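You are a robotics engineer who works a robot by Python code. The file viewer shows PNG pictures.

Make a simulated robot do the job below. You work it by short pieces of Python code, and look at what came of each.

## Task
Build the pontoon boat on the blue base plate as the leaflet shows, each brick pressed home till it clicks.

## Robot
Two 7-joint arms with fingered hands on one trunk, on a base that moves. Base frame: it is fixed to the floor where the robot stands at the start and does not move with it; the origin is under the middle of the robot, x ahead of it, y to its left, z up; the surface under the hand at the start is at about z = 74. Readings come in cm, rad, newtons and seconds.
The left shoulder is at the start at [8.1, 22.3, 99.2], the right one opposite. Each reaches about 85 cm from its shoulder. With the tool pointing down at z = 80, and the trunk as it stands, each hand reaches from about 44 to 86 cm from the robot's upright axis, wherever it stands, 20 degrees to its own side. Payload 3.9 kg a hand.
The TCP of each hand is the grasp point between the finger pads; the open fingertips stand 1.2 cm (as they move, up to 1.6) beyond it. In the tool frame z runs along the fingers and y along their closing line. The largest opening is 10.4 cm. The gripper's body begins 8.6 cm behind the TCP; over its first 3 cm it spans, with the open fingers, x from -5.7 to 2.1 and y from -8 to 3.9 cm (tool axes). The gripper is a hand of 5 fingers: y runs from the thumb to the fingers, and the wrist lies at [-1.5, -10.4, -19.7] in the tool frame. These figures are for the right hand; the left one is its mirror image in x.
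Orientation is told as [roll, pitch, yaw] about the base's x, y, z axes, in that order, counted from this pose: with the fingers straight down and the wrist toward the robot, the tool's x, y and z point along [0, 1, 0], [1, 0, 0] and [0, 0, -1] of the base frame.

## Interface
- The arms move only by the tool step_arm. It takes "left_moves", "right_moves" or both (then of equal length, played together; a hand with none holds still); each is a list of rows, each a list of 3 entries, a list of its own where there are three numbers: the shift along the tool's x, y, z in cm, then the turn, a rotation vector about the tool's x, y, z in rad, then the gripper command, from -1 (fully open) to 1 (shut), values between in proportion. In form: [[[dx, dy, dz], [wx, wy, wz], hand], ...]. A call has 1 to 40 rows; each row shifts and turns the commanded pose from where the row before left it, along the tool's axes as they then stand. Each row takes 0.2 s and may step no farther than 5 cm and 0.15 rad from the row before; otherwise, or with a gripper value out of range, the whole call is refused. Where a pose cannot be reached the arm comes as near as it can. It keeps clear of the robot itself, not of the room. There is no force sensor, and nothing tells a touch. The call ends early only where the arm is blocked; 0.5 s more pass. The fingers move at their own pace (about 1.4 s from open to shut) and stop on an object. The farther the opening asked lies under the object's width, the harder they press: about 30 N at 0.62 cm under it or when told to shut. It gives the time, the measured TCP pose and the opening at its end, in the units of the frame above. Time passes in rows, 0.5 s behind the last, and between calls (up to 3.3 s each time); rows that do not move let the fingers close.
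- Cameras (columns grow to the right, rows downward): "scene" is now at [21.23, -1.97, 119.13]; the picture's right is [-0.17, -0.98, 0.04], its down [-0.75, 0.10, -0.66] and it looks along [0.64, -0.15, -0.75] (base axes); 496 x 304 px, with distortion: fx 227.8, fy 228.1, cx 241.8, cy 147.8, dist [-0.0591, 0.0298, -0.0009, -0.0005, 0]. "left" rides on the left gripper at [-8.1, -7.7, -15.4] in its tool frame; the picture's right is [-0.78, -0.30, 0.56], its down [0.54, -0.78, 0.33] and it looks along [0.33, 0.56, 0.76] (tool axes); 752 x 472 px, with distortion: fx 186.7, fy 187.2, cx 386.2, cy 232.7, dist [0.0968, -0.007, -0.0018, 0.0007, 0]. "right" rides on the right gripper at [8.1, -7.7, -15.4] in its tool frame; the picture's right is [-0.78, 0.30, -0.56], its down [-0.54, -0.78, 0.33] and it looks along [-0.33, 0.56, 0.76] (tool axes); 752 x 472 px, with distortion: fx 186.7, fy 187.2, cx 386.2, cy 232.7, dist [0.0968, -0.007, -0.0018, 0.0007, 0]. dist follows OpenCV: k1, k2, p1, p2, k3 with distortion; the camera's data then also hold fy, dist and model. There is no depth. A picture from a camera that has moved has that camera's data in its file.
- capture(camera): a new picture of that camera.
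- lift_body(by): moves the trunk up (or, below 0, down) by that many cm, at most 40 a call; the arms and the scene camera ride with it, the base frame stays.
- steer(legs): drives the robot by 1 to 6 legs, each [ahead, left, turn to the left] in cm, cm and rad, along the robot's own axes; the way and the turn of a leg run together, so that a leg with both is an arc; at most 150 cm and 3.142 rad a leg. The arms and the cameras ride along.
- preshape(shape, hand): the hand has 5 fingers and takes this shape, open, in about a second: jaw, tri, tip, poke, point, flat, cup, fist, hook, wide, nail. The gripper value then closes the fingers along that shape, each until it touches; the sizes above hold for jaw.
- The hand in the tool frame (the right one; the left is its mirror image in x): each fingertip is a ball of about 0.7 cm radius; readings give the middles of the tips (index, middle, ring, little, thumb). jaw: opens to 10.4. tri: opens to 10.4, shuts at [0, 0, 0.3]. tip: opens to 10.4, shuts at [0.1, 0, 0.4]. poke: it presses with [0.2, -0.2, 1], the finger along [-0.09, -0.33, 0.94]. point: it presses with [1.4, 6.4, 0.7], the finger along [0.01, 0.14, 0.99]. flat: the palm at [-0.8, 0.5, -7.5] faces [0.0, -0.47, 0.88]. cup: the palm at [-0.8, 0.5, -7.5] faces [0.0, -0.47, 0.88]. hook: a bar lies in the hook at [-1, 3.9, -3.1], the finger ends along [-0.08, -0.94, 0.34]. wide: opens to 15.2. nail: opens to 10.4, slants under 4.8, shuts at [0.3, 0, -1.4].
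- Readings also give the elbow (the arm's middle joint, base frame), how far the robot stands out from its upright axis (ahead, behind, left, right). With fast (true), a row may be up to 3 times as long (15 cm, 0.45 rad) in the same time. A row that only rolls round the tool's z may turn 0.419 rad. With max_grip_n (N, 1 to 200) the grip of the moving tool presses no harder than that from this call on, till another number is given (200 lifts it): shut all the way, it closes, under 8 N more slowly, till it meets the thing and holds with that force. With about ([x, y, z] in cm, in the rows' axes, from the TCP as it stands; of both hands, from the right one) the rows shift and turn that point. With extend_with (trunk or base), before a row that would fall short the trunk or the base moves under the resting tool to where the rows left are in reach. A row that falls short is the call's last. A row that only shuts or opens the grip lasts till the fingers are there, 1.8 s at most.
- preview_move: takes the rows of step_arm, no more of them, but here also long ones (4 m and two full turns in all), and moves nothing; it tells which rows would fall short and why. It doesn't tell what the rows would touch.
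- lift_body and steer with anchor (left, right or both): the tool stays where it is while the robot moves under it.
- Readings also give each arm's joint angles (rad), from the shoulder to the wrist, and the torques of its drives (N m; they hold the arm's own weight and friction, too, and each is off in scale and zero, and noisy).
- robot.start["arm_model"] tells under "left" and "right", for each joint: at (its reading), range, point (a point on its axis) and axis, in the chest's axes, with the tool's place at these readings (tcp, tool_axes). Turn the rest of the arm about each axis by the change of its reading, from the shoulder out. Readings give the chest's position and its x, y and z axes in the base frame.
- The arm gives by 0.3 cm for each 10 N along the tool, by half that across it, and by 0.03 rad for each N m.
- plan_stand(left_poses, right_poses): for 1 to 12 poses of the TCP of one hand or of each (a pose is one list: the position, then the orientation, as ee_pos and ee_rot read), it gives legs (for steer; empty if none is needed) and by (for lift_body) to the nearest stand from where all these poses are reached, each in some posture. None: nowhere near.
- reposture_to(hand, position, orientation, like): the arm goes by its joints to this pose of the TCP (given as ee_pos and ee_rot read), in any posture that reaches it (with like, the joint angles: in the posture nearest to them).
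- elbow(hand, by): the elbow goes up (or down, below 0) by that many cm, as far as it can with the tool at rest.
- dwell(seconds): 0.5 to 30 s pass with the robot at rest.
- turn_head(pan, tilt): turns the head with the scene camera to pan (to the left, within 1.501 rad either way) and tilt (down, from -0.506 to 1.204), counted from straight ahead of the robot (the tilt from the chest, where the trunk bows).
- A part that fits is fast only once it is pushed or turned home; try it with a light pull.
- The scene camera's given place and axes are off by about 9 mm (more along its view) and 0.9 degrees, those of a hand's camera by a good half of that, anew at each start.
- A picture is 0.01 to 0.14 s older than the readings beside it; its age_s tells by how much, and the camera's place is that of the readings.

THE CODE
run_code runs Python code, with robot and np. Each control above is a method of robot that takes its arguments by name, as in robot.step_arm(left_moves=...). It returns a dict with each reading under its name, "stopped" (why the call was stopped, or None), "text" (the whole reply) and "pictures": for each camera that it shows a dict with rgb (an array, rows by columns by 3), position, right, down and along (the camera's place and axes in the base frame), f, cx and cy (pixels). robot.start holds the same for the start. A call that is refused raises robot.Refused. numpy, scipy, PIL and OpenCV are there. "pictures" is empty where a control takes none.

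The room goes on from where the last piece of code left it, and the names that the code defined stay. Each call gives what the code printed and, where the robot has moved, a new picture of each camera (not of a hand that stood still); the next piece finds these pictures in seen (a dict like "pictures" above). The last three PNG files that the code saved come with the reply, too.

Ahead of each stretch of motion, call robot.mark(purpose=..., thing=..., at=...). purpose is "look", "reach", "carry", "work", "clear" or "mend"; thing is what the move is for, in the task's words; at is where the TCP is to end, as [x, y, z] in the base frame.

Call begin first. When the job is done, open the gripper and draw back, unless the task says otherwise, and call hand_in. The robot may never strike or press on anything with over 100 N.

Request:
begin()

```text
The code runs in /workdir/runs/start0.
time_s: 0.0
left_ee_pos: [50.38, 0.52, 100.97]
left_ee_rot: [0.002, 0.001, 0.003]
left_grip_width: 10.39
left_shape: jaw
left_fingertips: [[-0.64, 5.8, 0.35], [1.13, 5.91, 0.37], [2.78, 6.04, -0.03], [4.36, 5.8, -1.89], [-0.06, -5.85, 0.15]]
left_joint angles: [1.981, 0.243, -1.051, 1.766, 1.138, -2.009, 1.302]
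left_joint torques: [15.0, 0.59, 6.07, -0.35, -0.65, 0.25, -0.07]
left_elbow: [39.79, 28.69, 105.1]
right_ee_pos: [36.06, -36.77, 97.98]
right_ee_rot: [0.002, 0.0, -0.002]
right_grip_width: 10.38
right_shape: jaw
right_fingertips: [[0.56, 5.72, 0.31], [-1.08, 5.89, 0.41], [-2.89, 5.91, -0.01], [-4.27, 5.79, -1.88], [0.01, -5.9, 0.18]]
right_joint angles: [0.99, 2.143, -0.276, 2.293, 1.93, -1.093, 0.527]
right_joint torques: [1.83, 6.35, 4.44, -4.85, -0.21, 1.07, -0.05]
right_elbow: [-2.12, -50.14, 113.54]
trunk travel left (down, up): [-12.5, 26.6]
robot x, y, heading: [0.07, -0.08, -0.002]
stands out: [58.0, 44.0, 35.0, 58.2]
chest position: [4.31, -0.08, 100.46]
chest axes: [[0.9682, 0.0004, -0.2501], [0.0, 1.0, 0.0016], [0.2501, -0.0016, 0.9682]]
head pan, tilt: [-0.182, 0.606]
at 0 s; pictures: scene, right, left
```

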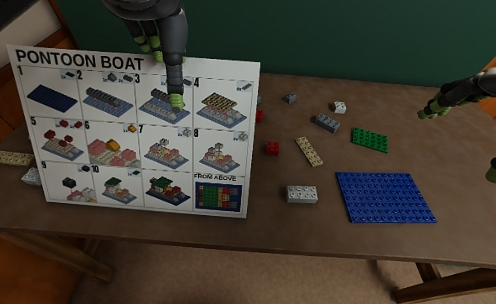

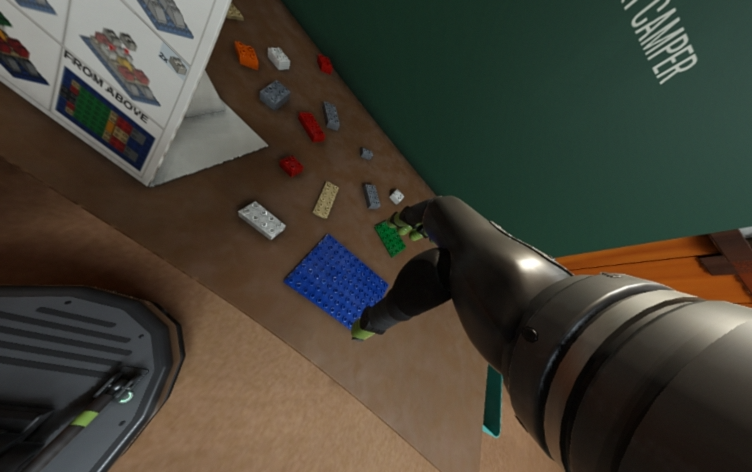

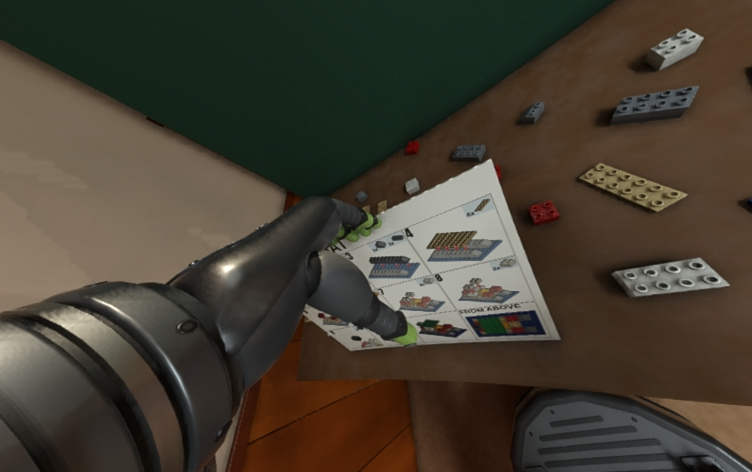

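```python
import numpy as np, cv2, os
from PIL import Image
print(robot.start.keys())
P=robot.start['pictures']
for k,v in P.items():
    print(k,{a:(b if a!='rgb' else b.shape) for a,b in v.items()})
def save(img,name,scale=1,crop=None):
    im=img
    if crop: im=im[crop[1]:crop[3],crop[0]:crop[2]]
    if scale!=1: im=cv2.resize(im,None,fx=scale,fy=scale,interpolation=cv2.INTER_CUBIC)
    Image.fromarray(im).save(name)
save(P['scene']['rgb'],'a.png',5,(0,30,270,230))
save(P['left']['rgb'],'b.png',5,(290,150,580,360))
save(P['right']['rgb'],'c.png',4,(0,0,420,340))
print(robot.start['arm_model'])
print(os.getcwd(), os.listdir('.'))
```

```text
dict_keys(['stopped', 'text', 'time_s', 'left_ee_pos', 'left_ee_rot', 'left_grip_width', 'left_shape', 'left_fingertips', 'left_joint angles', 'left_joint torques', 'left_elbow', 'right_ee_pos', 'right_ee_rot', 'right_grip_width', 'right_shape', 'right_fingertips', 'right_joint angles', 'right_joint torques', 'right_elbow', 'trunk travel left (down, up)', 'robot x, y, heading', 'stands out', 'chest position', 'chest axes', 'head pan, tilt', 'pictures', 'arm_model'])
scene {'position': array([ 21.23,  -1.97, 119.13]), 'right': array([-0.1746, -0.9837,  0.0435]), 'down': array([-0.7481,  0.1038, -0.6554]), 'along': array([ 0.6402, -0.147 , -0.7541]), 'f': 227.8, 'cx': 241.8, 'cy': 147.8, 'fy': 228.1, 'dist': array([-0.0591,  0.0298, -0.0009, -0.0005,  0.    ]), 'model': 'radial', 'age_s': 0.045, 'rgb': (304, 496, 3)}
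right {'position': array([ 28.27, -28.65, 113.23]), 'right': array([ 0.2951, -0.7785,  0.5541]), 'down': array([-0.7782, -0.5323, -0.3335]), 'along': array([ 0.5545, -0.3328, -0.7627]), 'f': 186.7, 'cx': 386.2, 'cy': 232.7, 'fy': 187.2, 'dist': array([ 0.0968, -0.007 , -0.0018,  0.0007,  0.    ]), 'model': 'radial', 'age_s': 0.026, 'rgb': (472, 752, 3)}
left {'position': array([ 42.69,  -7.64, 116.48]), 'right': array([-0.2957, -0.7754, -0.5579]), 'down': array([-0.7773,  0.5348, -0.3314]), 'along': array([ 0.5554,  0.3357, -0.7608]), 'f': 186.7, 'cx': 386.2, 'cy': 232.7, 'fy': 187.2, 'dist': array([ 0.0968, -0.007 , -0.0018,  0.0007,  0.    ]), 'model': 'radial', 'age_s': 0.034, 'rgb': (472, 752, 3)}
{'left': {'at': [1.9806, 0.24225, -1.04999, 1.76645, 1.13848, -2.0087, 1.30114], 'range': [[-1.15192, 2.96706], [-0.40143, 2.56563], [-2.56563, 2.56563], [0.03491, 2.51327], [-2.86234, 2.86234], [-2.00713, 2.00713], [-3.00197, 3.00197]], 'point': [[3.96, 15.51, -0.37], [3.96, 22.47, -0.39], [12.71, 24.83, 3.42], [33.1, 28.65, 13.39], [33.09, 20.36, 18.77], [29.36, 2.43, 28.12], [33.67, 2.42, 24.7]], 'axis': [[-0.0004, -1.0, 0.0016], [-0.3997, 0.0016, 0.9166], [-0.89, -0.2401, -0.3877], [0.4559, -0.4843, -0.7467], [0.1812, 0.8719, -0.4549], [-0.6002, -0.2684, -0.7535], [-0.7824, 0.0013, 0.6227]], 'slides': [False, False, False, False, False, False, False], 'tcp': [44.41, 0.89, 11.64], 'tool_axes': [[-0.0003, 1.0, -0.0024], [0.9682, 0.0009, 0.2501], [0.2501, -0.0023, -0.9682]]}, 'right': {'at': [0.98943, 2.14274, -0.27576, 2.29266, 1.92964, -1.0917, 0.52691], 'range': [[-1.15192, 2.96706], [-0.40143, 2.56563], [-2.56563, 2.56563], [0.03491, 2.51327], [-2.86234, 2.86234], [-2.00713, 2.00713], [-3.00197, 3.00197]], 'point': [[3.95, -15.19, -0.33], [3.95, -22.14, -0.32], [-0.51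, -30.4, 2.61], [-9.46, -49.96, 10.81], [-1.07, -47.11, 15.18], [16.18, -37.96, 21.62], [20.48, -37.97, 18.2]], 'axis': [[-0.0004, -1.0, 0.0016], [-0.548, -0.0011, -0.8365], [-0.4532, -0.8402, 0.298], [-0.5273, 0.5221, 0.6703], [0.8389, 0.4451, 0.3132], [0.3114, -0.8645, 0.3945], [0.7828, -0.002, -0.6223]], 'slides': [False, False, False, False, False, False, False], 'tcp': [31.23, -36.5, 5.14], 'tool_axes': [[0.0018, 1.0, -0.001], [0.9681, -0.0015, 0.2507], [0.2507, -0.0014, -0.9681]]}}
/workdir/runs/start0 ['now.json', '.link', '.new', 'a.png', '.mark', 'c.png', '.shown', 'printed.txt', 'pics', 'b.png']
at 0 s; pictures: a.png, b.png, c.png
```

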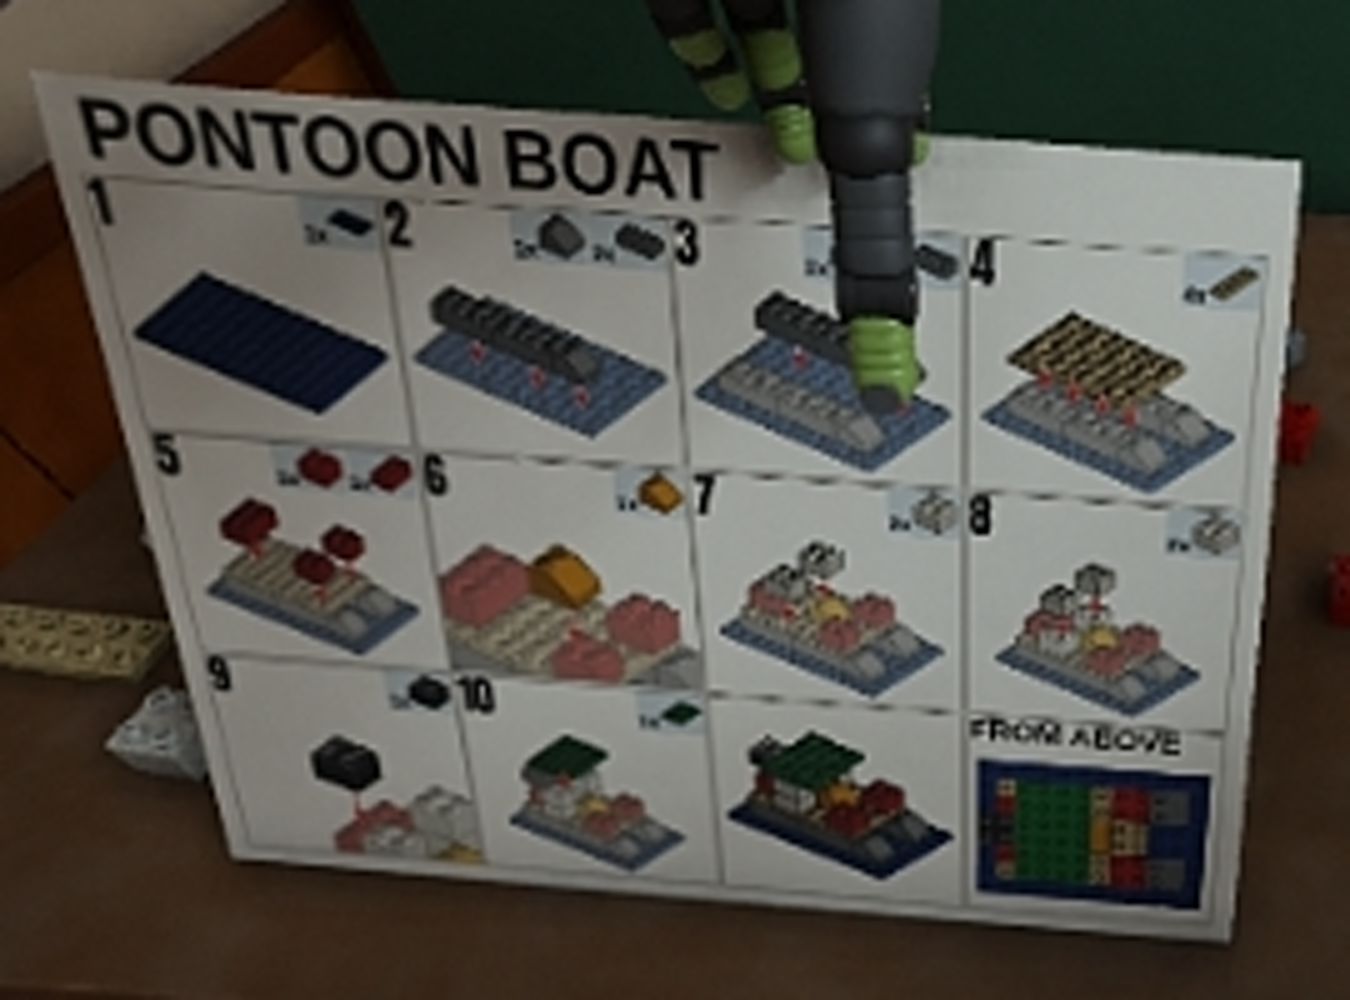

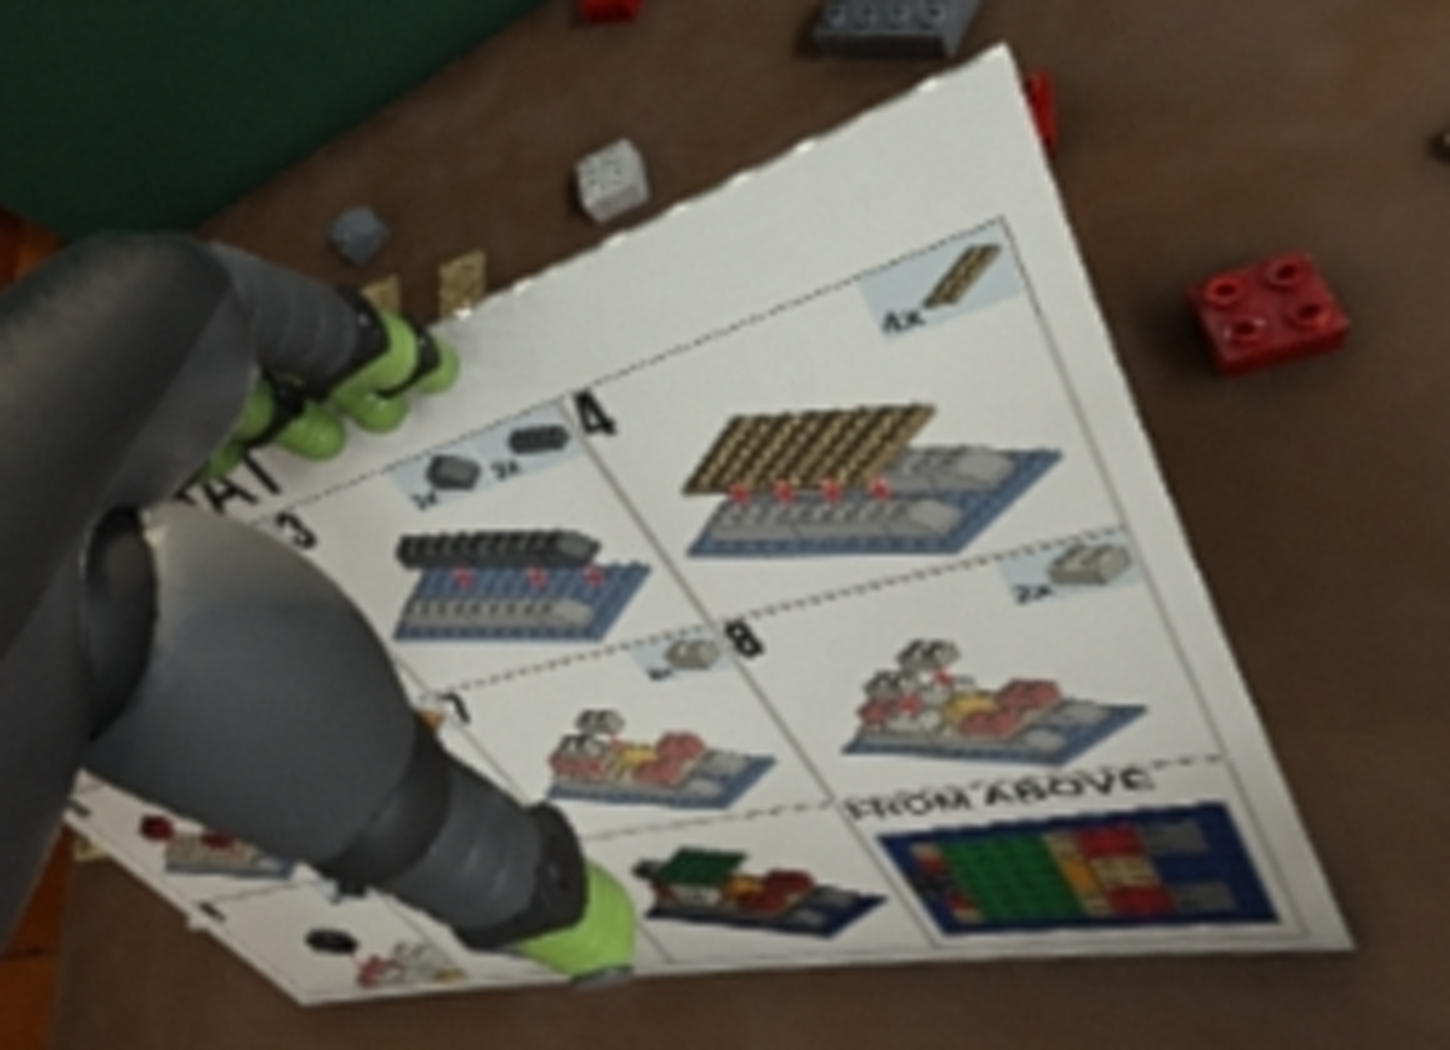

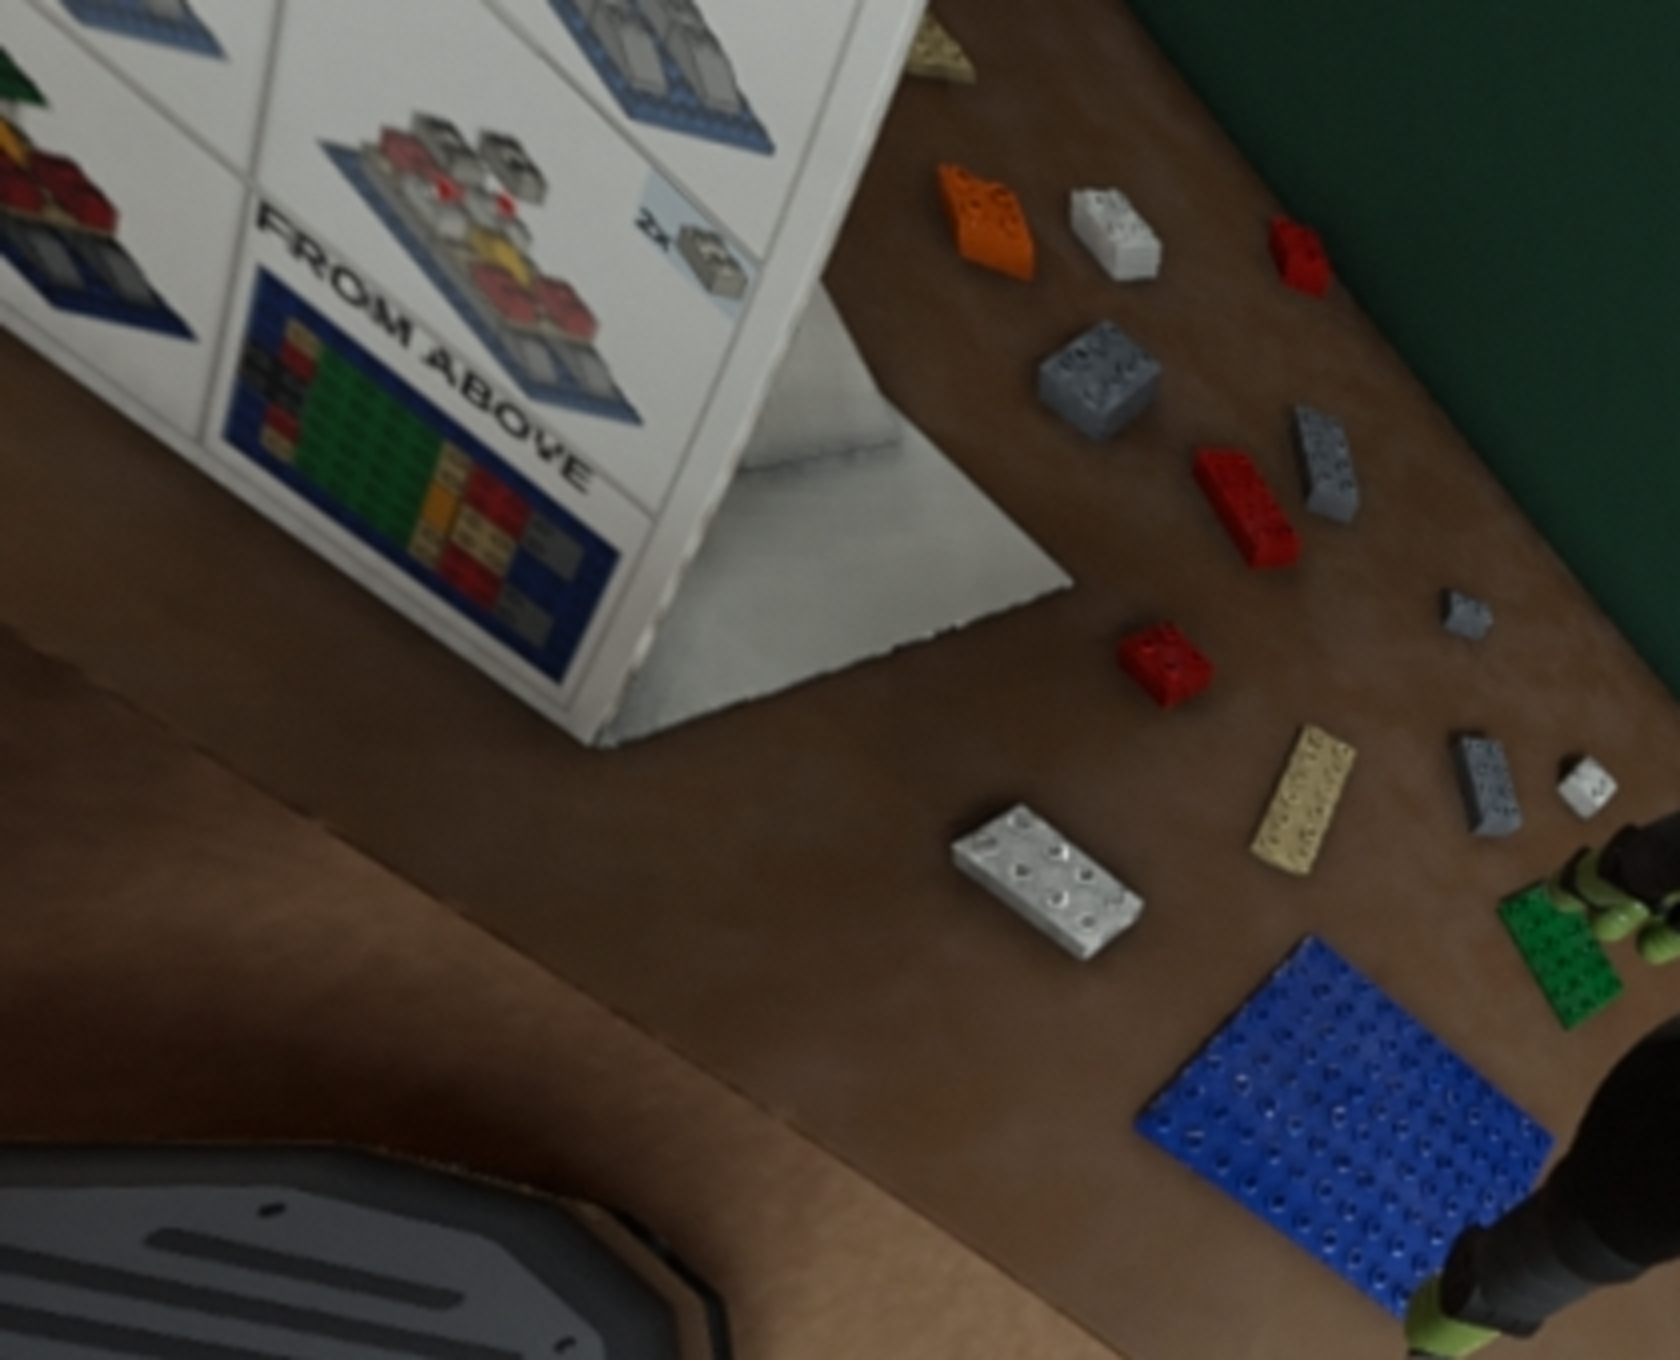

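```python
from scipy.spatial.transform import Rotation as Rot
import time, json
def camR(c): return np.stack([c['right'],c['down'],c['along']],1)
def Kof(c): return np.array([[c['f'],0,c['cx']],[0,c['fy'],c['cy']],[0,0,1.]])
def proj(c,pts):
    pts=np.asarray(pts,float); sh=pts.shape[:-1]
    q=(pts.reshape(-1,3)-c['position'])@camR(c)
    z=np.maximum(q[:,2],1e-3)
    x=q[:,0]/z;y=q[:,1]/z
    k1,k2,p1,p2,k3=c['dist']; r2=x*x+y*y
    r2c=np.minimum(r2,9.0)
    d=1+k1*r2c+k2*r2c**2+k3*r2c**3
    xd=x*d+2*p1*x*y+p2*(r2+2*x*x); yd=y*d+p1*(r2+2*y*y)+2*p2*x*y
    uv=np.stack([c['f']*xd+c['cx'],c['fy']*yd+c['cy']],1)
    uv[q[:,2]<=0]=-1e4
    return uv.reshape(sh+(2,))
def rays(c,uv):
    uv=np.asarray(uv,float).reshape(-1,2)
    xd=(uv[:,0]-c['cx'])/c['f'];yd=(uv[:,1]-c['cy'])/c['fy']
    k1,k2,p1,p2,k3=c['dist']
    x=xd.copy();y=yd.copy()
    for i in range(60):
        r2=x*x+y*y; d=1+k1*r2+k2*r2**2+k3*r2**3
        x=0.5*x+0.5*(xd-2*p1*x*y-p2*(r2+2*x*x))/d; y=0.5*y+0.5*(yd-p1*(r2+2*y*y)-2*p2*x*y)/d
    r=np.stack([x,y,np.ones_like(x)],1)@camR(c).T
    return r/np.linalg.norm(r,axis=1)[:,None]
def onz(c,uv,z):
    r=rays(c,uv); t=(z-c['position'][2])/r[:,2]
    return c['position']+r*t[:,None]
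def tri(obs):
    A=np.zeros((3,3));b=np.zeros(3)
    for c,uv in obs:
        r=rays(c,uv)[0];M=np.eye(3)-np.outer(r,r);A+=M;b+=M@c['position']
    p=np.linalg.solve(A,b)
    return p,[np.round(proj(c,p)-uv,1) for c,uv in obs]
def warp_plane(c,o,ex,ey,w,h,s):
    u,v=np.meshgrid((np.arange(int(w*s))+.5)/s,(np.arange(int(h*s))+.5)/s)
    pts=np.asarray(o)+u[...,None]*np.asarray(ex)+v[...,None]*np.asarray(ey)
    uv=proj(c,pts).astype(np.float32)
    return cv2.remap(c['rgb'],uv[...,0],uv[...,1],cv2.INTER_CUBIC)
def topmap(c,x0,x1,y0,y1,z,s,grid=5):
    im=warp_plane(c,[x1,y1,z],[0,-1,0],[-1,0,0],y1-y0,x1-x0,s).copy()
    if grid:
        for x in np.arange(np.ceil(x0/grid)*grid,x1,grid):
            r=int((x1-x)*s); cv2.line(im,(0,r),(12,r),(255,255,0),1); cv2.putText(im,'%g'%x,(14,r+4),0,0.4,(255,255,0),1)
        for y in np.arange(np.ceil(y0/grid)*grid,y1,grid):
            q=int((y1-y)*s); cv2.line(im,(q,0),(q,12),(255,255,0),1); cv2.putText(im,'%g'%y,(q-8,24),0,0.4,(255,255,0),1)
        for x in np.arange(np.ceil(x0/grid)*grid,x1,grid):
            for y in np.arange(np.ceil(y0/grid)*grid,y1,grid):
                cv2.circle(im,(int((y1-y)*s),int((x1-x)*s)),1,(255,255,0),-1)
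    return im
def avgcap(cam,n=6):
    ims=[]
    for i in range(n):
        r=robot.capture(camera=cam); c=r['pictures'][cam]; ims.append(c['rgb'].astype(np.float32))
    c=dict(c); c['rgb']=np.clip(np.mean(ims,0)+.5,0,255).astype(np.uint8); c['sd']=np.std(ims,0).mean(); return c
t=time.time()
S0={k:avgcap(k,4) for k in ['scene','left','right']}
print(time.time()-t,[S0[k]['sd'] for k in S0])
r=robot.capture(camera='scene'); print(r['text'])
def gam(im,g=0.7): return (255*(im/255.)**g).astype(np.uint8)
for k in S0:
    save(gam(topmap(S0[k],20,100,-60,70,74,11)),k+'.png')
```

```text
4.80247950553894 [np.float32(0.6010115), np.float32(3.3197563), np.float32(2.3401644)]
taken
at 0 s; pictures: scene.png, left.png, right.png
```

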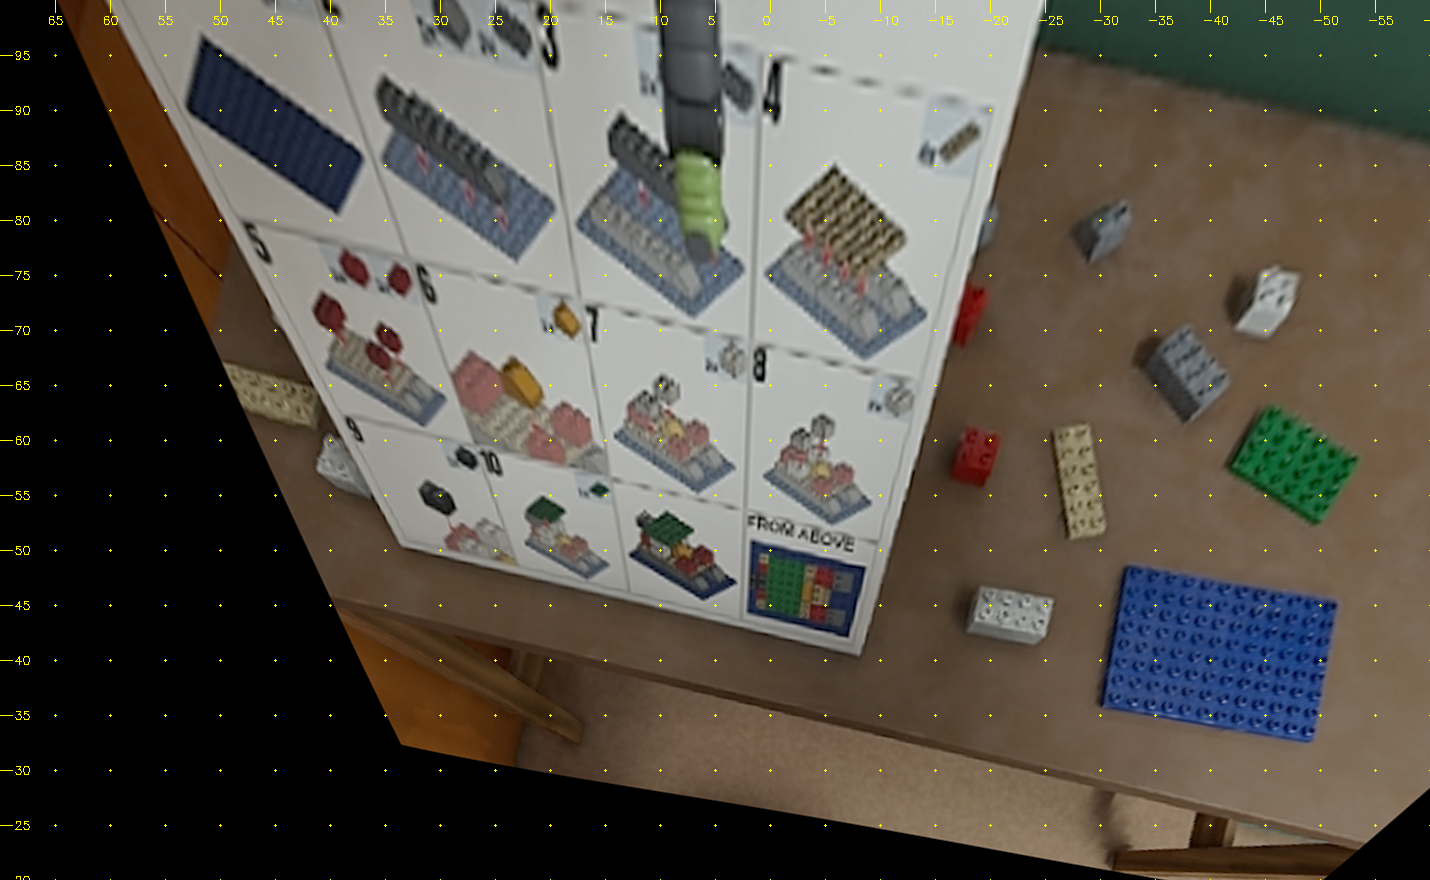

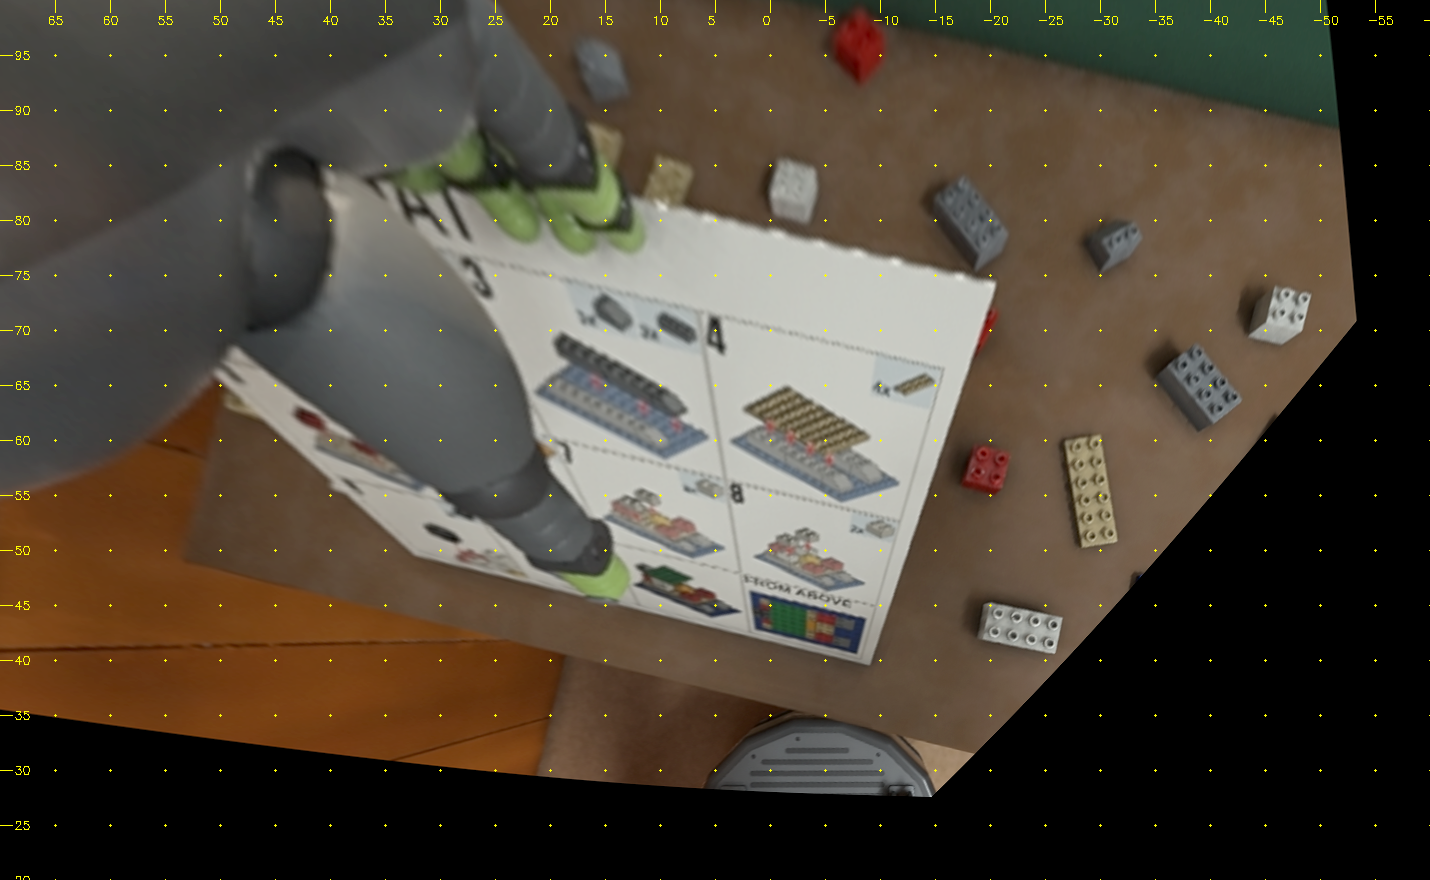

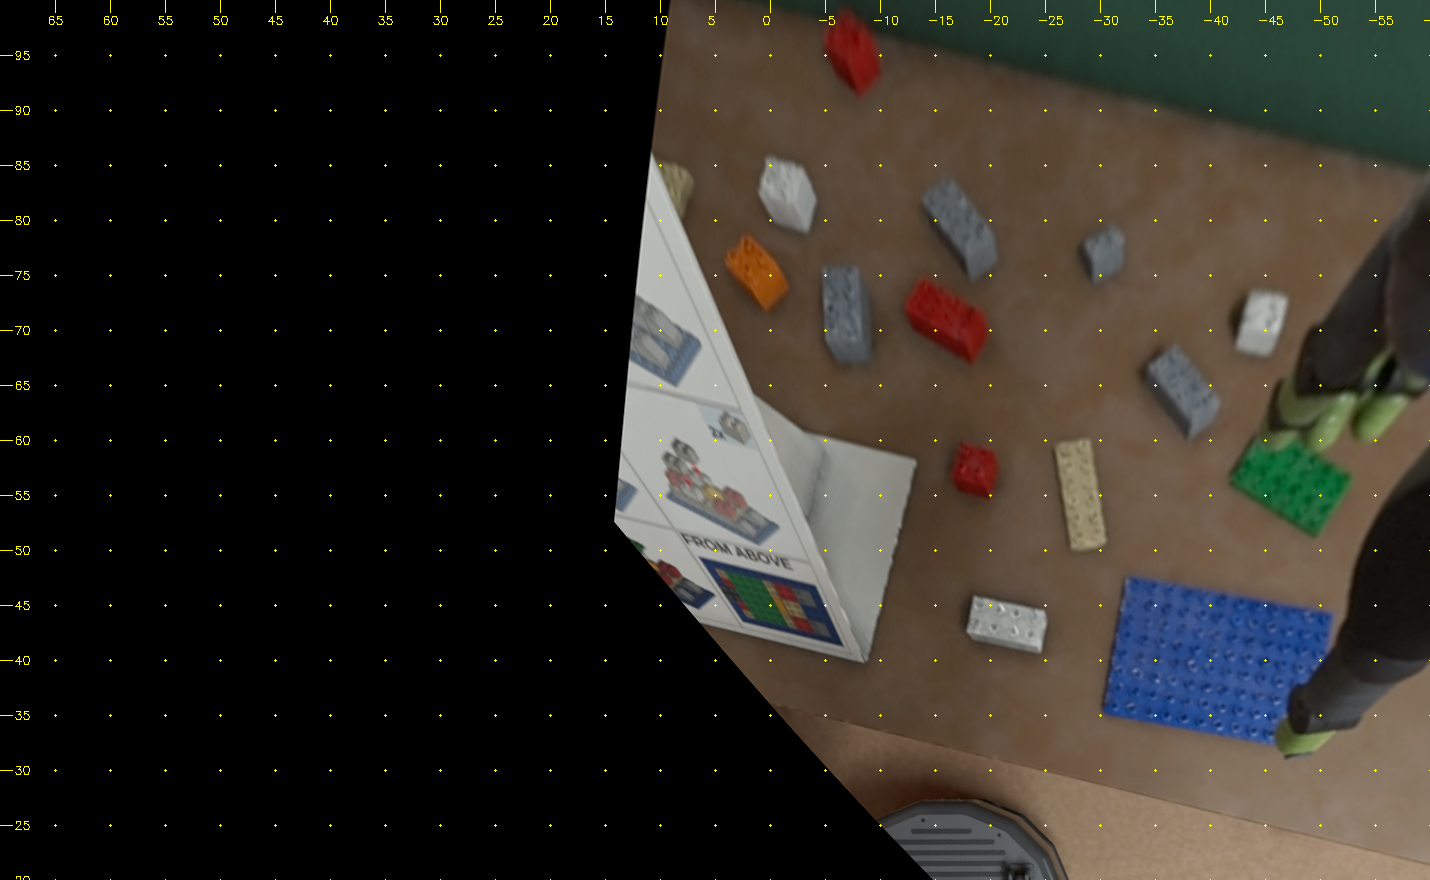

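```python
sc,lc,rc=S0['scene'],S0['left'],S0['right']
# leaflet corners
BR=tri([(sc,(1230/5-.5,30+941/5-.5)),(lc,(290+1354/5-.5,150+948/5-.5)),(rc,(598/4-.5,745/4-.5))]);print(BR)
BL=tri([(sc,(231/5-.5,30+858/5-.5)),(lc,(290+303/5-.5,150+1003/5-.5))]);print(BL)
TR=tri([(sc,(1301/5-.5,30+160/5-.5)),(lc,(290+1005/5-.5,150+43/5-.5))]);print(TR)
BRp,BLp,TRp=BR[0],BL[0],TR[0]
print(np.linalg.norm(BRp-BLp),np.linalg.norm(TRp-BRp))
ex=(BRp-BLp)/np.linalg.norm(BRp-BLp); ey=(BRp-TRp); ey-=ex*(ey@ex); Hh=np.linalg.norm(ey); ey/=Hh
W=np.linalg.norm(BRp-BLp)
TLp=BLp-ey*Hh
print(TLp,ex,ey)
LF=dict(o=TLp,ex=ex,ey=ey,W=W,H=Hh)
save(gam(warp_plane(sc,TLp,ex,ey,W,Hh,38),0.8),'a.png')
```

```text
(array([39.87685935, -8.66203555, 74.42629921]), [array([3. , 1.3]), array([-4.9, -1.5]), array([-1.6, -1.5])])
(array([49.69021783, 32.49166802, 74.52205397]), [array([2.9, 1.1]), array([-2.2,  0.2])])
(array([ 54.22195083, -11.94497106, 101.01389343]), [array([ 2.4, -0.2]), array([-5.,  3.])])
42.30766468750671 30.388476128576702
[ 63.99027345  29.01986825 101.10920874] [-0.23195226 -0.97272454 -0.0022633 ] [-0.47058455  0.11424958 -0.87492697]
at 0 s; pictures: a.png
```

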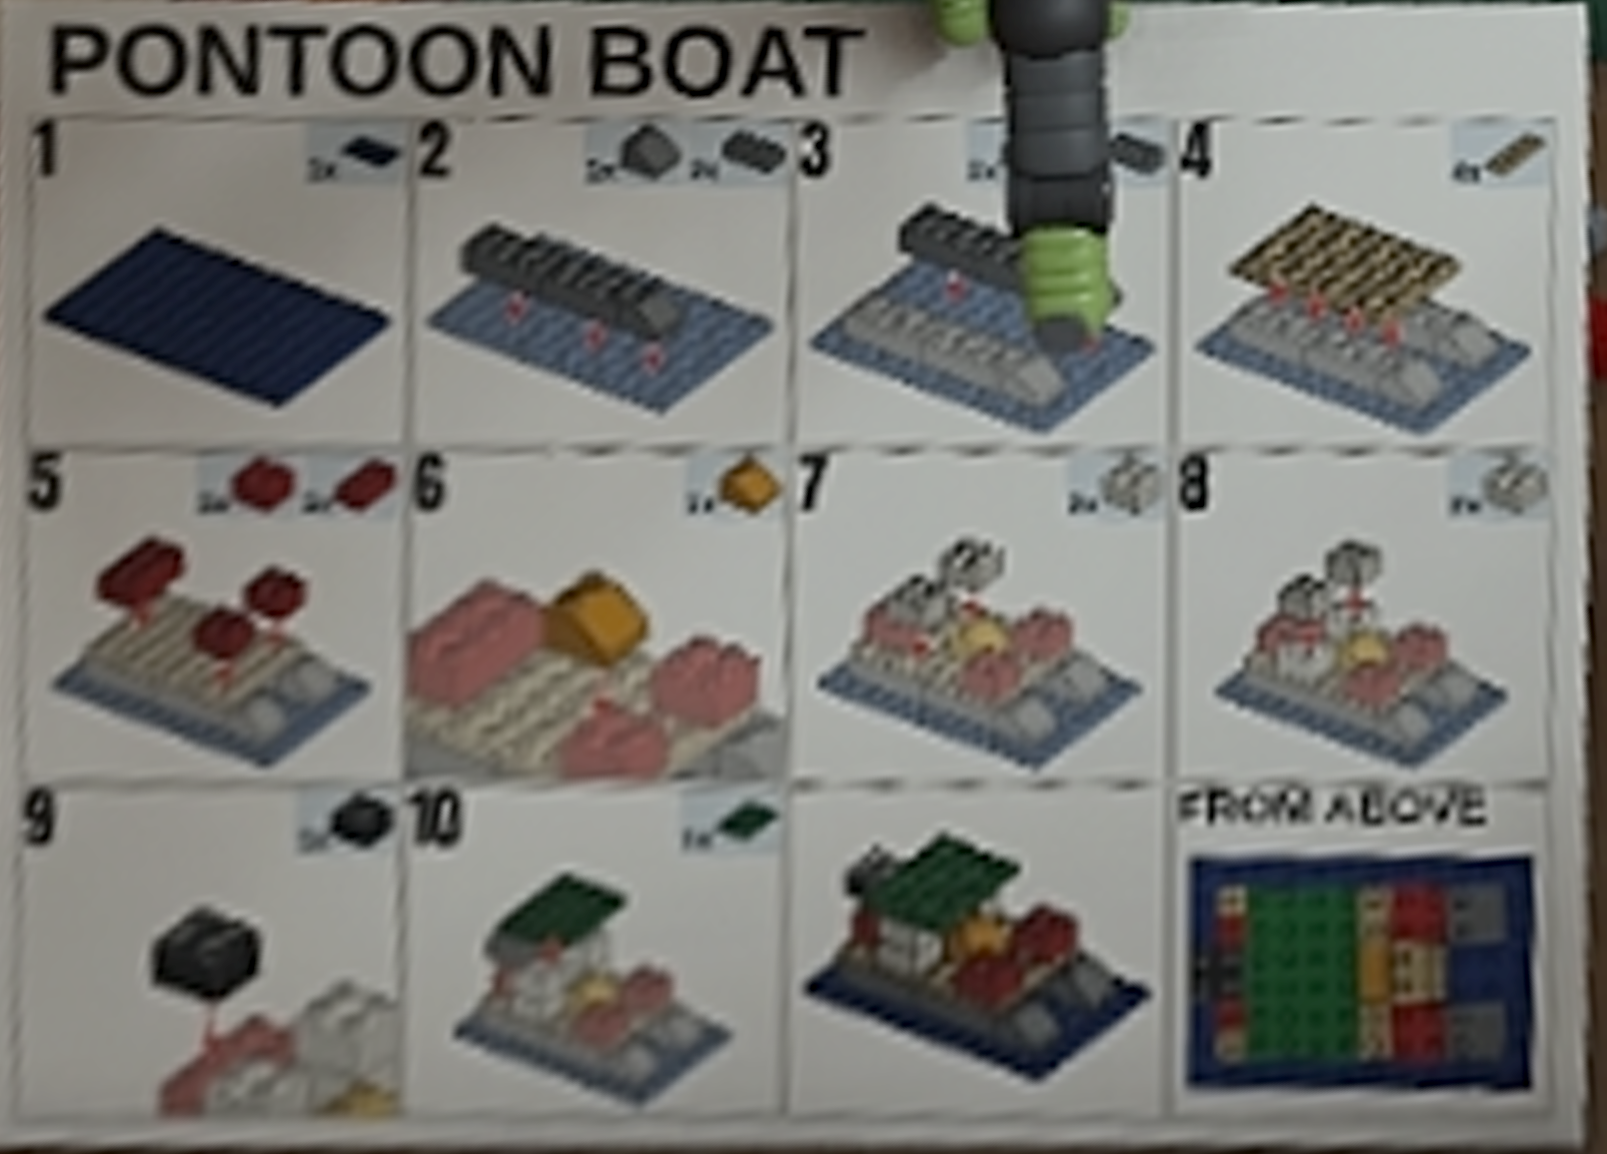

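```python
print(os.cpu_count())
R0=np.array([[0,1,0],[1,0,0],[0,0,-1.]]).T
def Rtool(rpy): return Rot.from_euler('xyz',rpy).as_matrix()@R0
def rpy_of(R): return Rot.from_matrix(R@R0.T).as_euler('xyz')
st=robot.start
AM=st['arm_model']
def fk(side,q):
    m=AM[side]; T=np.eye(4); pts=[];axs=[]
    for i in range(7):
        a=np.array(m['axis'][i]);a=a/np.linalg.norm(a);p=np.array(m['point'][i])
        pts.append(T[:3,:3]@p+T[:3,3]);axs.append(T[:3,:3]@a)
        th=q[i]-m['at'][i];Kx=np.array([[0,-a[2],a[1]],[a[2],0,-a[0]],[-a[1],a[0],0]])
        R=np.eye(3)+np.sin(th)*Kx+(1-np.cos(th))*Kx@Kx
        Ti=np.eye(4);Ti[:3,:3]=R;Ti[:3,3]=p-R@p;T=T@Ti
    tcp=T[:3,:3]@np.array(m['tcp'])+T[:3,3]; Rt=T[:3,:3]@np.array(m['tool_axes']).T
    return tcp,Rt,np.array(pts),np.array(axs)
for s in ['left','right']:
    t,R,pts,_=fk(s,st[s+'_joint angles']); C=np.array(st['chest axes']).T; c0=np.array(st['chest position'])
    print(C@t+c0,rpy_of(C@R)); print(np.round(pts@C.T+c0,1))
print(robot.preview_move(right_moves=[[[0,10,20],[0,0,0],-1]]))
print(robot.plan_stand(right_poses=[[40.3,-41,76,0,0,-0.15],[63,-37,75.5,0,0,-0.9]]))
print(robot.plan_stand(left_poses=[[91,15,75.5,0,0,0]]))
print([m for m in dir(robot) if not m.startswith('_')])
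```

```text
2
[ 50.25579122   0.85428278 100.6175625 ] [-0.00023162 -0.00028098  0.00325455]
[[  8.1  15.4  99.1]
 [  8.   22.4  99.1]
 [ 17.5  24.8 100.6]
 [ 39.7  28.6 105.2]
 [ 41.   20.3 110.4]
 [ 39.8   2.3 120.3]
 [ 43.1   2.3 115.9]]
[ 35.79803351 -36.58252879  97.55732913] [-0.00015289  0.00048835 -0.00194002]
[[  8.1 -15.3  99.1]
 [  8.1 -22.2  99.1]
 [  4.5 -30.5 103.1]
 [ -2.2 -50.1 113.2]
 [  7.1 -47.2 115.3]
 [ 25.4 -38.1 117.3]
 [ 28.7 -38.1 112.9]]
{'stopped': None, 'text': 'every row is in reach\nright fingertips at the last pose, as now bent (base frame): [[51.7, -36.1, 77.6], [51.8, -37.8, 77.5], [51.8, -39.5, 77.9], [51.6, -41.0, 79.8], [40.0, -36.7, 77.7]]', 'every row is in reach': '', 'right fingertips at the last pose, as now bent (base frame)': [[51.7, -36.1, 77.6], [51.8, -37.8, 77.5], [51.8, -39.5, 77.9], [51.6, -41.0, 79.8], [40.0, -36.7, 77.7]], 'pictures': {}}
{'stopped': None, 'text': 'legs: []\nby: 0.0', 'legs': [], 'by': 0.0, 'pictures': {}}
{'stopped': None, 'text': 'legs: [[22.5, 0.0, 0.0]]\nby: 0.0', 'legs': [[22.5, 0.0, 0.0]], 'by': 0.0, 'pictures': {}}
['Refused', 'start']
at 0 s; pictures: scene
```

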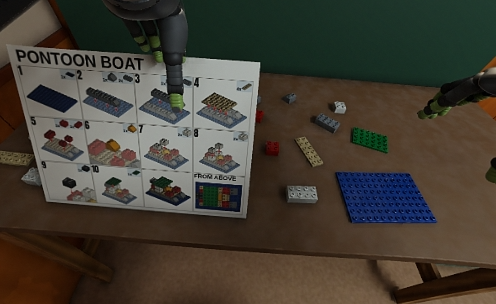

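```python
LIM=np.array(AM['left']['range'])
def ik(side,p,R,q0,C,c0,it=60,qref=None,wref=0.0):
    pc=C.T@(np.asarray(p)-c0); Rc=C.T@R; q=np.array(q0,float)
    for k in range(it):
        t,Rt,pts,ax=fk(side,q)
        e=np.r_[(pc-t)/20,Rot.from_matrix(Rc@Rt.T).as_rotvec()]
        J=np.r_[np.cross(ax,t-pts).T/20,ax.T]
        free=np.ones(7)
        for rep in range(2):
            Jf=J*free
            Ji=Jf.T@np.linalg.inv(Jf@Jf.T+1e-3*np.eye(6))
            dq=Ji@e
            if wref and k<it-8: dq+=(np.eye(7)-Ji@Jf)@(wref*(qref-q)*free)
            hit=((q+dq>LIM[:,1])&(q>=LIM[:,1]-1e-6))|((q+dq<LIM[:,0])&(q<=LIM[:,0]+1e-6))
            if not hit.any():break
            free[hit]=0
        m=np.abs(dq).max()
        if m>0.3:dq*=0.3/m
        q=np.clip(q+dq,LIM[:,0],LIM[:,1])
        if np.linalg.norm(e)<3e-4 and (not wref or m<2e-3):break
    t,Rt,pts,ax=fk(side,q)
    e=np.r_[(pc-t)/20,Rot.from_matrix(Rc@Rt.T).as_rotvec()]
    return q,np.linalg.norm(e),pts@C.T+c0
C0=np.array(st['chest axes']).T; c00=np.array(st['chest position'])
t=time.time()
qr=np.array(st['right_joint angles'])
for x in [35,45,55,65,75]:
  for y in [15,0,-15,-30]:
    q,e,pts=ik('right',[x,y,75.5],Rtool([0,0,0.3]),qr,C0,c00)
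    out={}
    for sgn in [1,-1]:
        qq=q.copy()
        for yaw in np.arange(15,15+sgn*181,sgn*15):
            qq,e,pts=ik('right',[x,y,75.5],Rtool([0,0,np.radians(yaw)]),qq,C0,c00,it=30)
            if e<3e-3: out[yaw]=qq
    ks=sorted(out)
    print(x,y,(ks[0],ks[-1],len(ks)) if ks else None, np.round(out[0],2) if 0 in out else '')
print(time.time()-t)
```

```text
35 15 None 
35 0 (np.int64(60), np.int64(105), 4) 
35 -15 (np.int64(60), np.int64(195), 10) 
35 -30 (np.int64(-90), np.int64(195), 13) 
45 15 None 
45 0 (np.int64(60), np.int64(75), 2) 
45 -15 (np.int64(-30), np.int64(150), 13) [-0.71  2.51  0.72  2.37  0.84 -1.04  1.96]
45 -30 (np.int64(-105), np.int64(195), 21) [ 0.55  1.16 -0.28  2.34  0.84 -1.43  0.81]
55 15 None 
55 0 None 
55 -15 (np.int64(-30), np.int64(105), 10) [-0.79  2.57  0.76  2.01  1.   -0.87  1.69]
55 -30 (np.int64(-120), np.int64(150), 19) [-0.62  2.2   0.52  1.98  1.04 -0.66  1.29]
65 15 None 
65 0 None 
65 -15 (np.int64(0), np.int64(60), 5) [-1.1   2.57  1.12  1.59  1.11 -0.94  1.25]
65 -30 (np.int64(-60), np.int64(75), 10) [-0.7   2.57  0.37  1.56  1.52 -0.35  1.04]
75 15 None 
75 0 None 
75 -15 None 
75 -30 (np.int64(0), np.int64(15), 2) [-1.14  2.57  1.01  0.99  1.67 -0.68  0.48]
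3.704531669616699
at 0 s; pictures: none, as the robot has not moved
```

```python
AXS={s:np.array(AM[s]['axis'])/np.linalg.norm(AM[s]['axis'],axis=1)[:,None] for s in AM}
def fkv(side,Q):
    m=AM[side];N=len(Q);R=np.tile(np.eye(3),(N,1,1));t=np.zeros((N,3));pts=np.zeros((N,7,3));ax=np.zeros((N,7,3))
    for i in range(7):
        a=AXS[side][i];p=np.array(m['point'][i])
        pts[:,i]=R@p+t;ax[:,i]=R@a
        th=Q[:,i]-m['at'][i];Kx=np.array([[0,-a[2],a[1]],[a[2],0,-a[0]],[-a[1],a[0],0]])
        Ri=np.eye(3)+np.sin(th)[:,None,None]*Kx+(1-np.cos(th))[:,None,None]*(Kx@Kx)
        t=t+np.einsum('nij,nj->ni',R,p-Ri@p);R=R@Ri
    return R@np.array(m['tcp'])+t,R@np.array(m['tool_axes']).T,pts,ax
rng=np.random.default_rng(0)
def ikall(side,p,R,C,c0,N=150,it=35,Q=None):
    pc=C.T@(np.asarray(p,float)-c0);Rc=C.T@R
    if Q is None: Q=rng.uniform(LIM[:,0],LIM[:,1],(N,7))
    for k in range(it):
        t,Rt,pts,ax=fkv(side,Q)
        e=np.c_[(pc-t)/20,Rot.from_matrix(Rc@Rt.transpose(0,2,1)).as_rotvec()]
        J=np.concatenate([np.cross(ax,t[:,None]-pts).transpose(0,2,1)/20,ax.transpose(0,2,1)],1)
        dq=np.einsum('nji,nj->ni',J,np.linalg.solve(J@J.transpose(0,2,1)+2e-3*np.eye(6),e[...,None])[...,0])
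        dq*=np.minimum(1,0.6/np.maximum(np.abs(dq).max(1),1e-9))[:,None]
        Q=np.clip(Q+dq,LIM[:,0],LIM[:,1])
    ok=np.linalg.norm(e,axis=1)<4e-3
    return Q[ok],pts[ok]@C.T+c0
def margin(Q): return np.minimum(Q-LIM[:,0],LIM[:,1]-Q).min(1)
t=time.time()
for x in [40,50,60,70,80]:
  for y in [10,-5,-20,-35]:
    s=''
    for yaw in range(-90,121,30):
        Q,pts=ikall('right',[x,y,75.5],Rtool([0,0,np.radians(yaw)]),C0,c00,N=80,it=25)
        k=(Q[:,5]<0)&(pts[:,3,2]>88) if len(Q) else []
        s+=' %4.2f'%margin(Q[k]).max() if np.any(k) else '  -- '
    print(x,'%3d'%y,s)
print(time.time()-t)
```

```text
40  10   --  0.01 0.15 0.33 0.42 0.46 0.62 0.63
40  -5  0.00 0.00 0.26 0.12 0.10 0.21 0.39 0.60
40 -20   --  0.15  --   --  0.03 0.21 0.40 0.58
40 -35  0.24 0.09 0.03 0.09 0.26 0.46 0.65 0.51
50  10   --  0.11 0.17 0.38 0.59 0.68 0.66 0.52
50  -5  0.08 0.36 0.49 0.43 0.44 0.57 0.79 0.63
50 -20  0.18 0.36 0.34 0.30 0.39 0.57 0.80 0.60
50 -35  0.24 0.40 0.36 0.41 0.57 0.80 0.61 0.43
60  10   --   --  0.23 0.41 0.54 0.56 0.47  -- 
60  -5   --  0.43 0.46 0.72 0.84 0.67 0.86 0.53
60 -20  0.17 0.45 0.54 0.69 0.79 0.98 0.74 0.37
60 -35  0.06 0.42 0.75 0.79 0.97 0.79 0.50 0.21
70  10   --   --   --  0.22 0.33 0.25  --   -- 
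70  -5   --  0.27 0.52 0.69 0.76 0.70  --   -- 
70 -20  0.34 0.54 0.65 0.83 1.04 0.85  --   -- 
70 -35  0.42 0.62 0.81 1.05 0.97 0.40  --   -- 
80  10   --   --   --   --   --   --   --   -- 
80  -5   --   --   --   --   --   --   --   -- 
80 -20   --   --  0.36 0.53  --   --   --   -- 
80 -35   --   --  0.26  --   --   --   --   -- 
2.7359063625335693
at 0 s; pictures: none, as the robot has not moved
```

```python
S0={k:avgcap(k,12 if k!='scene' else 3) for k in ['scene','left','right']}
sc,lc,rc=S0['scene'],S0['left'],S0['right']
def zoom(c,p,half=20,s=10,g=0.6):
    u,v=proj(c,p)
    M=np.array([[s,0,-(u-half)*s],[0,s,-(v-half)*s]],float)
    return gam(cv2.warpAffine(c['rgb'],M,(2*half*s,2*half*s),flags=cv2.INTER_CUBIC),g)
rows=[np.hstack([zoom(c,p) for c in (sc,lc,rc)]) for p in ([75.5,-29.7,75],)]
rows.append(np.hstack([zoom(lc,[91,15,75]),zoom(rc,[74,1,75]),zoom(sc,[56,38,75])]))
save(np.vstack(rows),'a.png')
save(gam(sc['rgb'],0.5),'b.png',2.5)
```

```text
at 0 s; pictures: a.png, b.png
```

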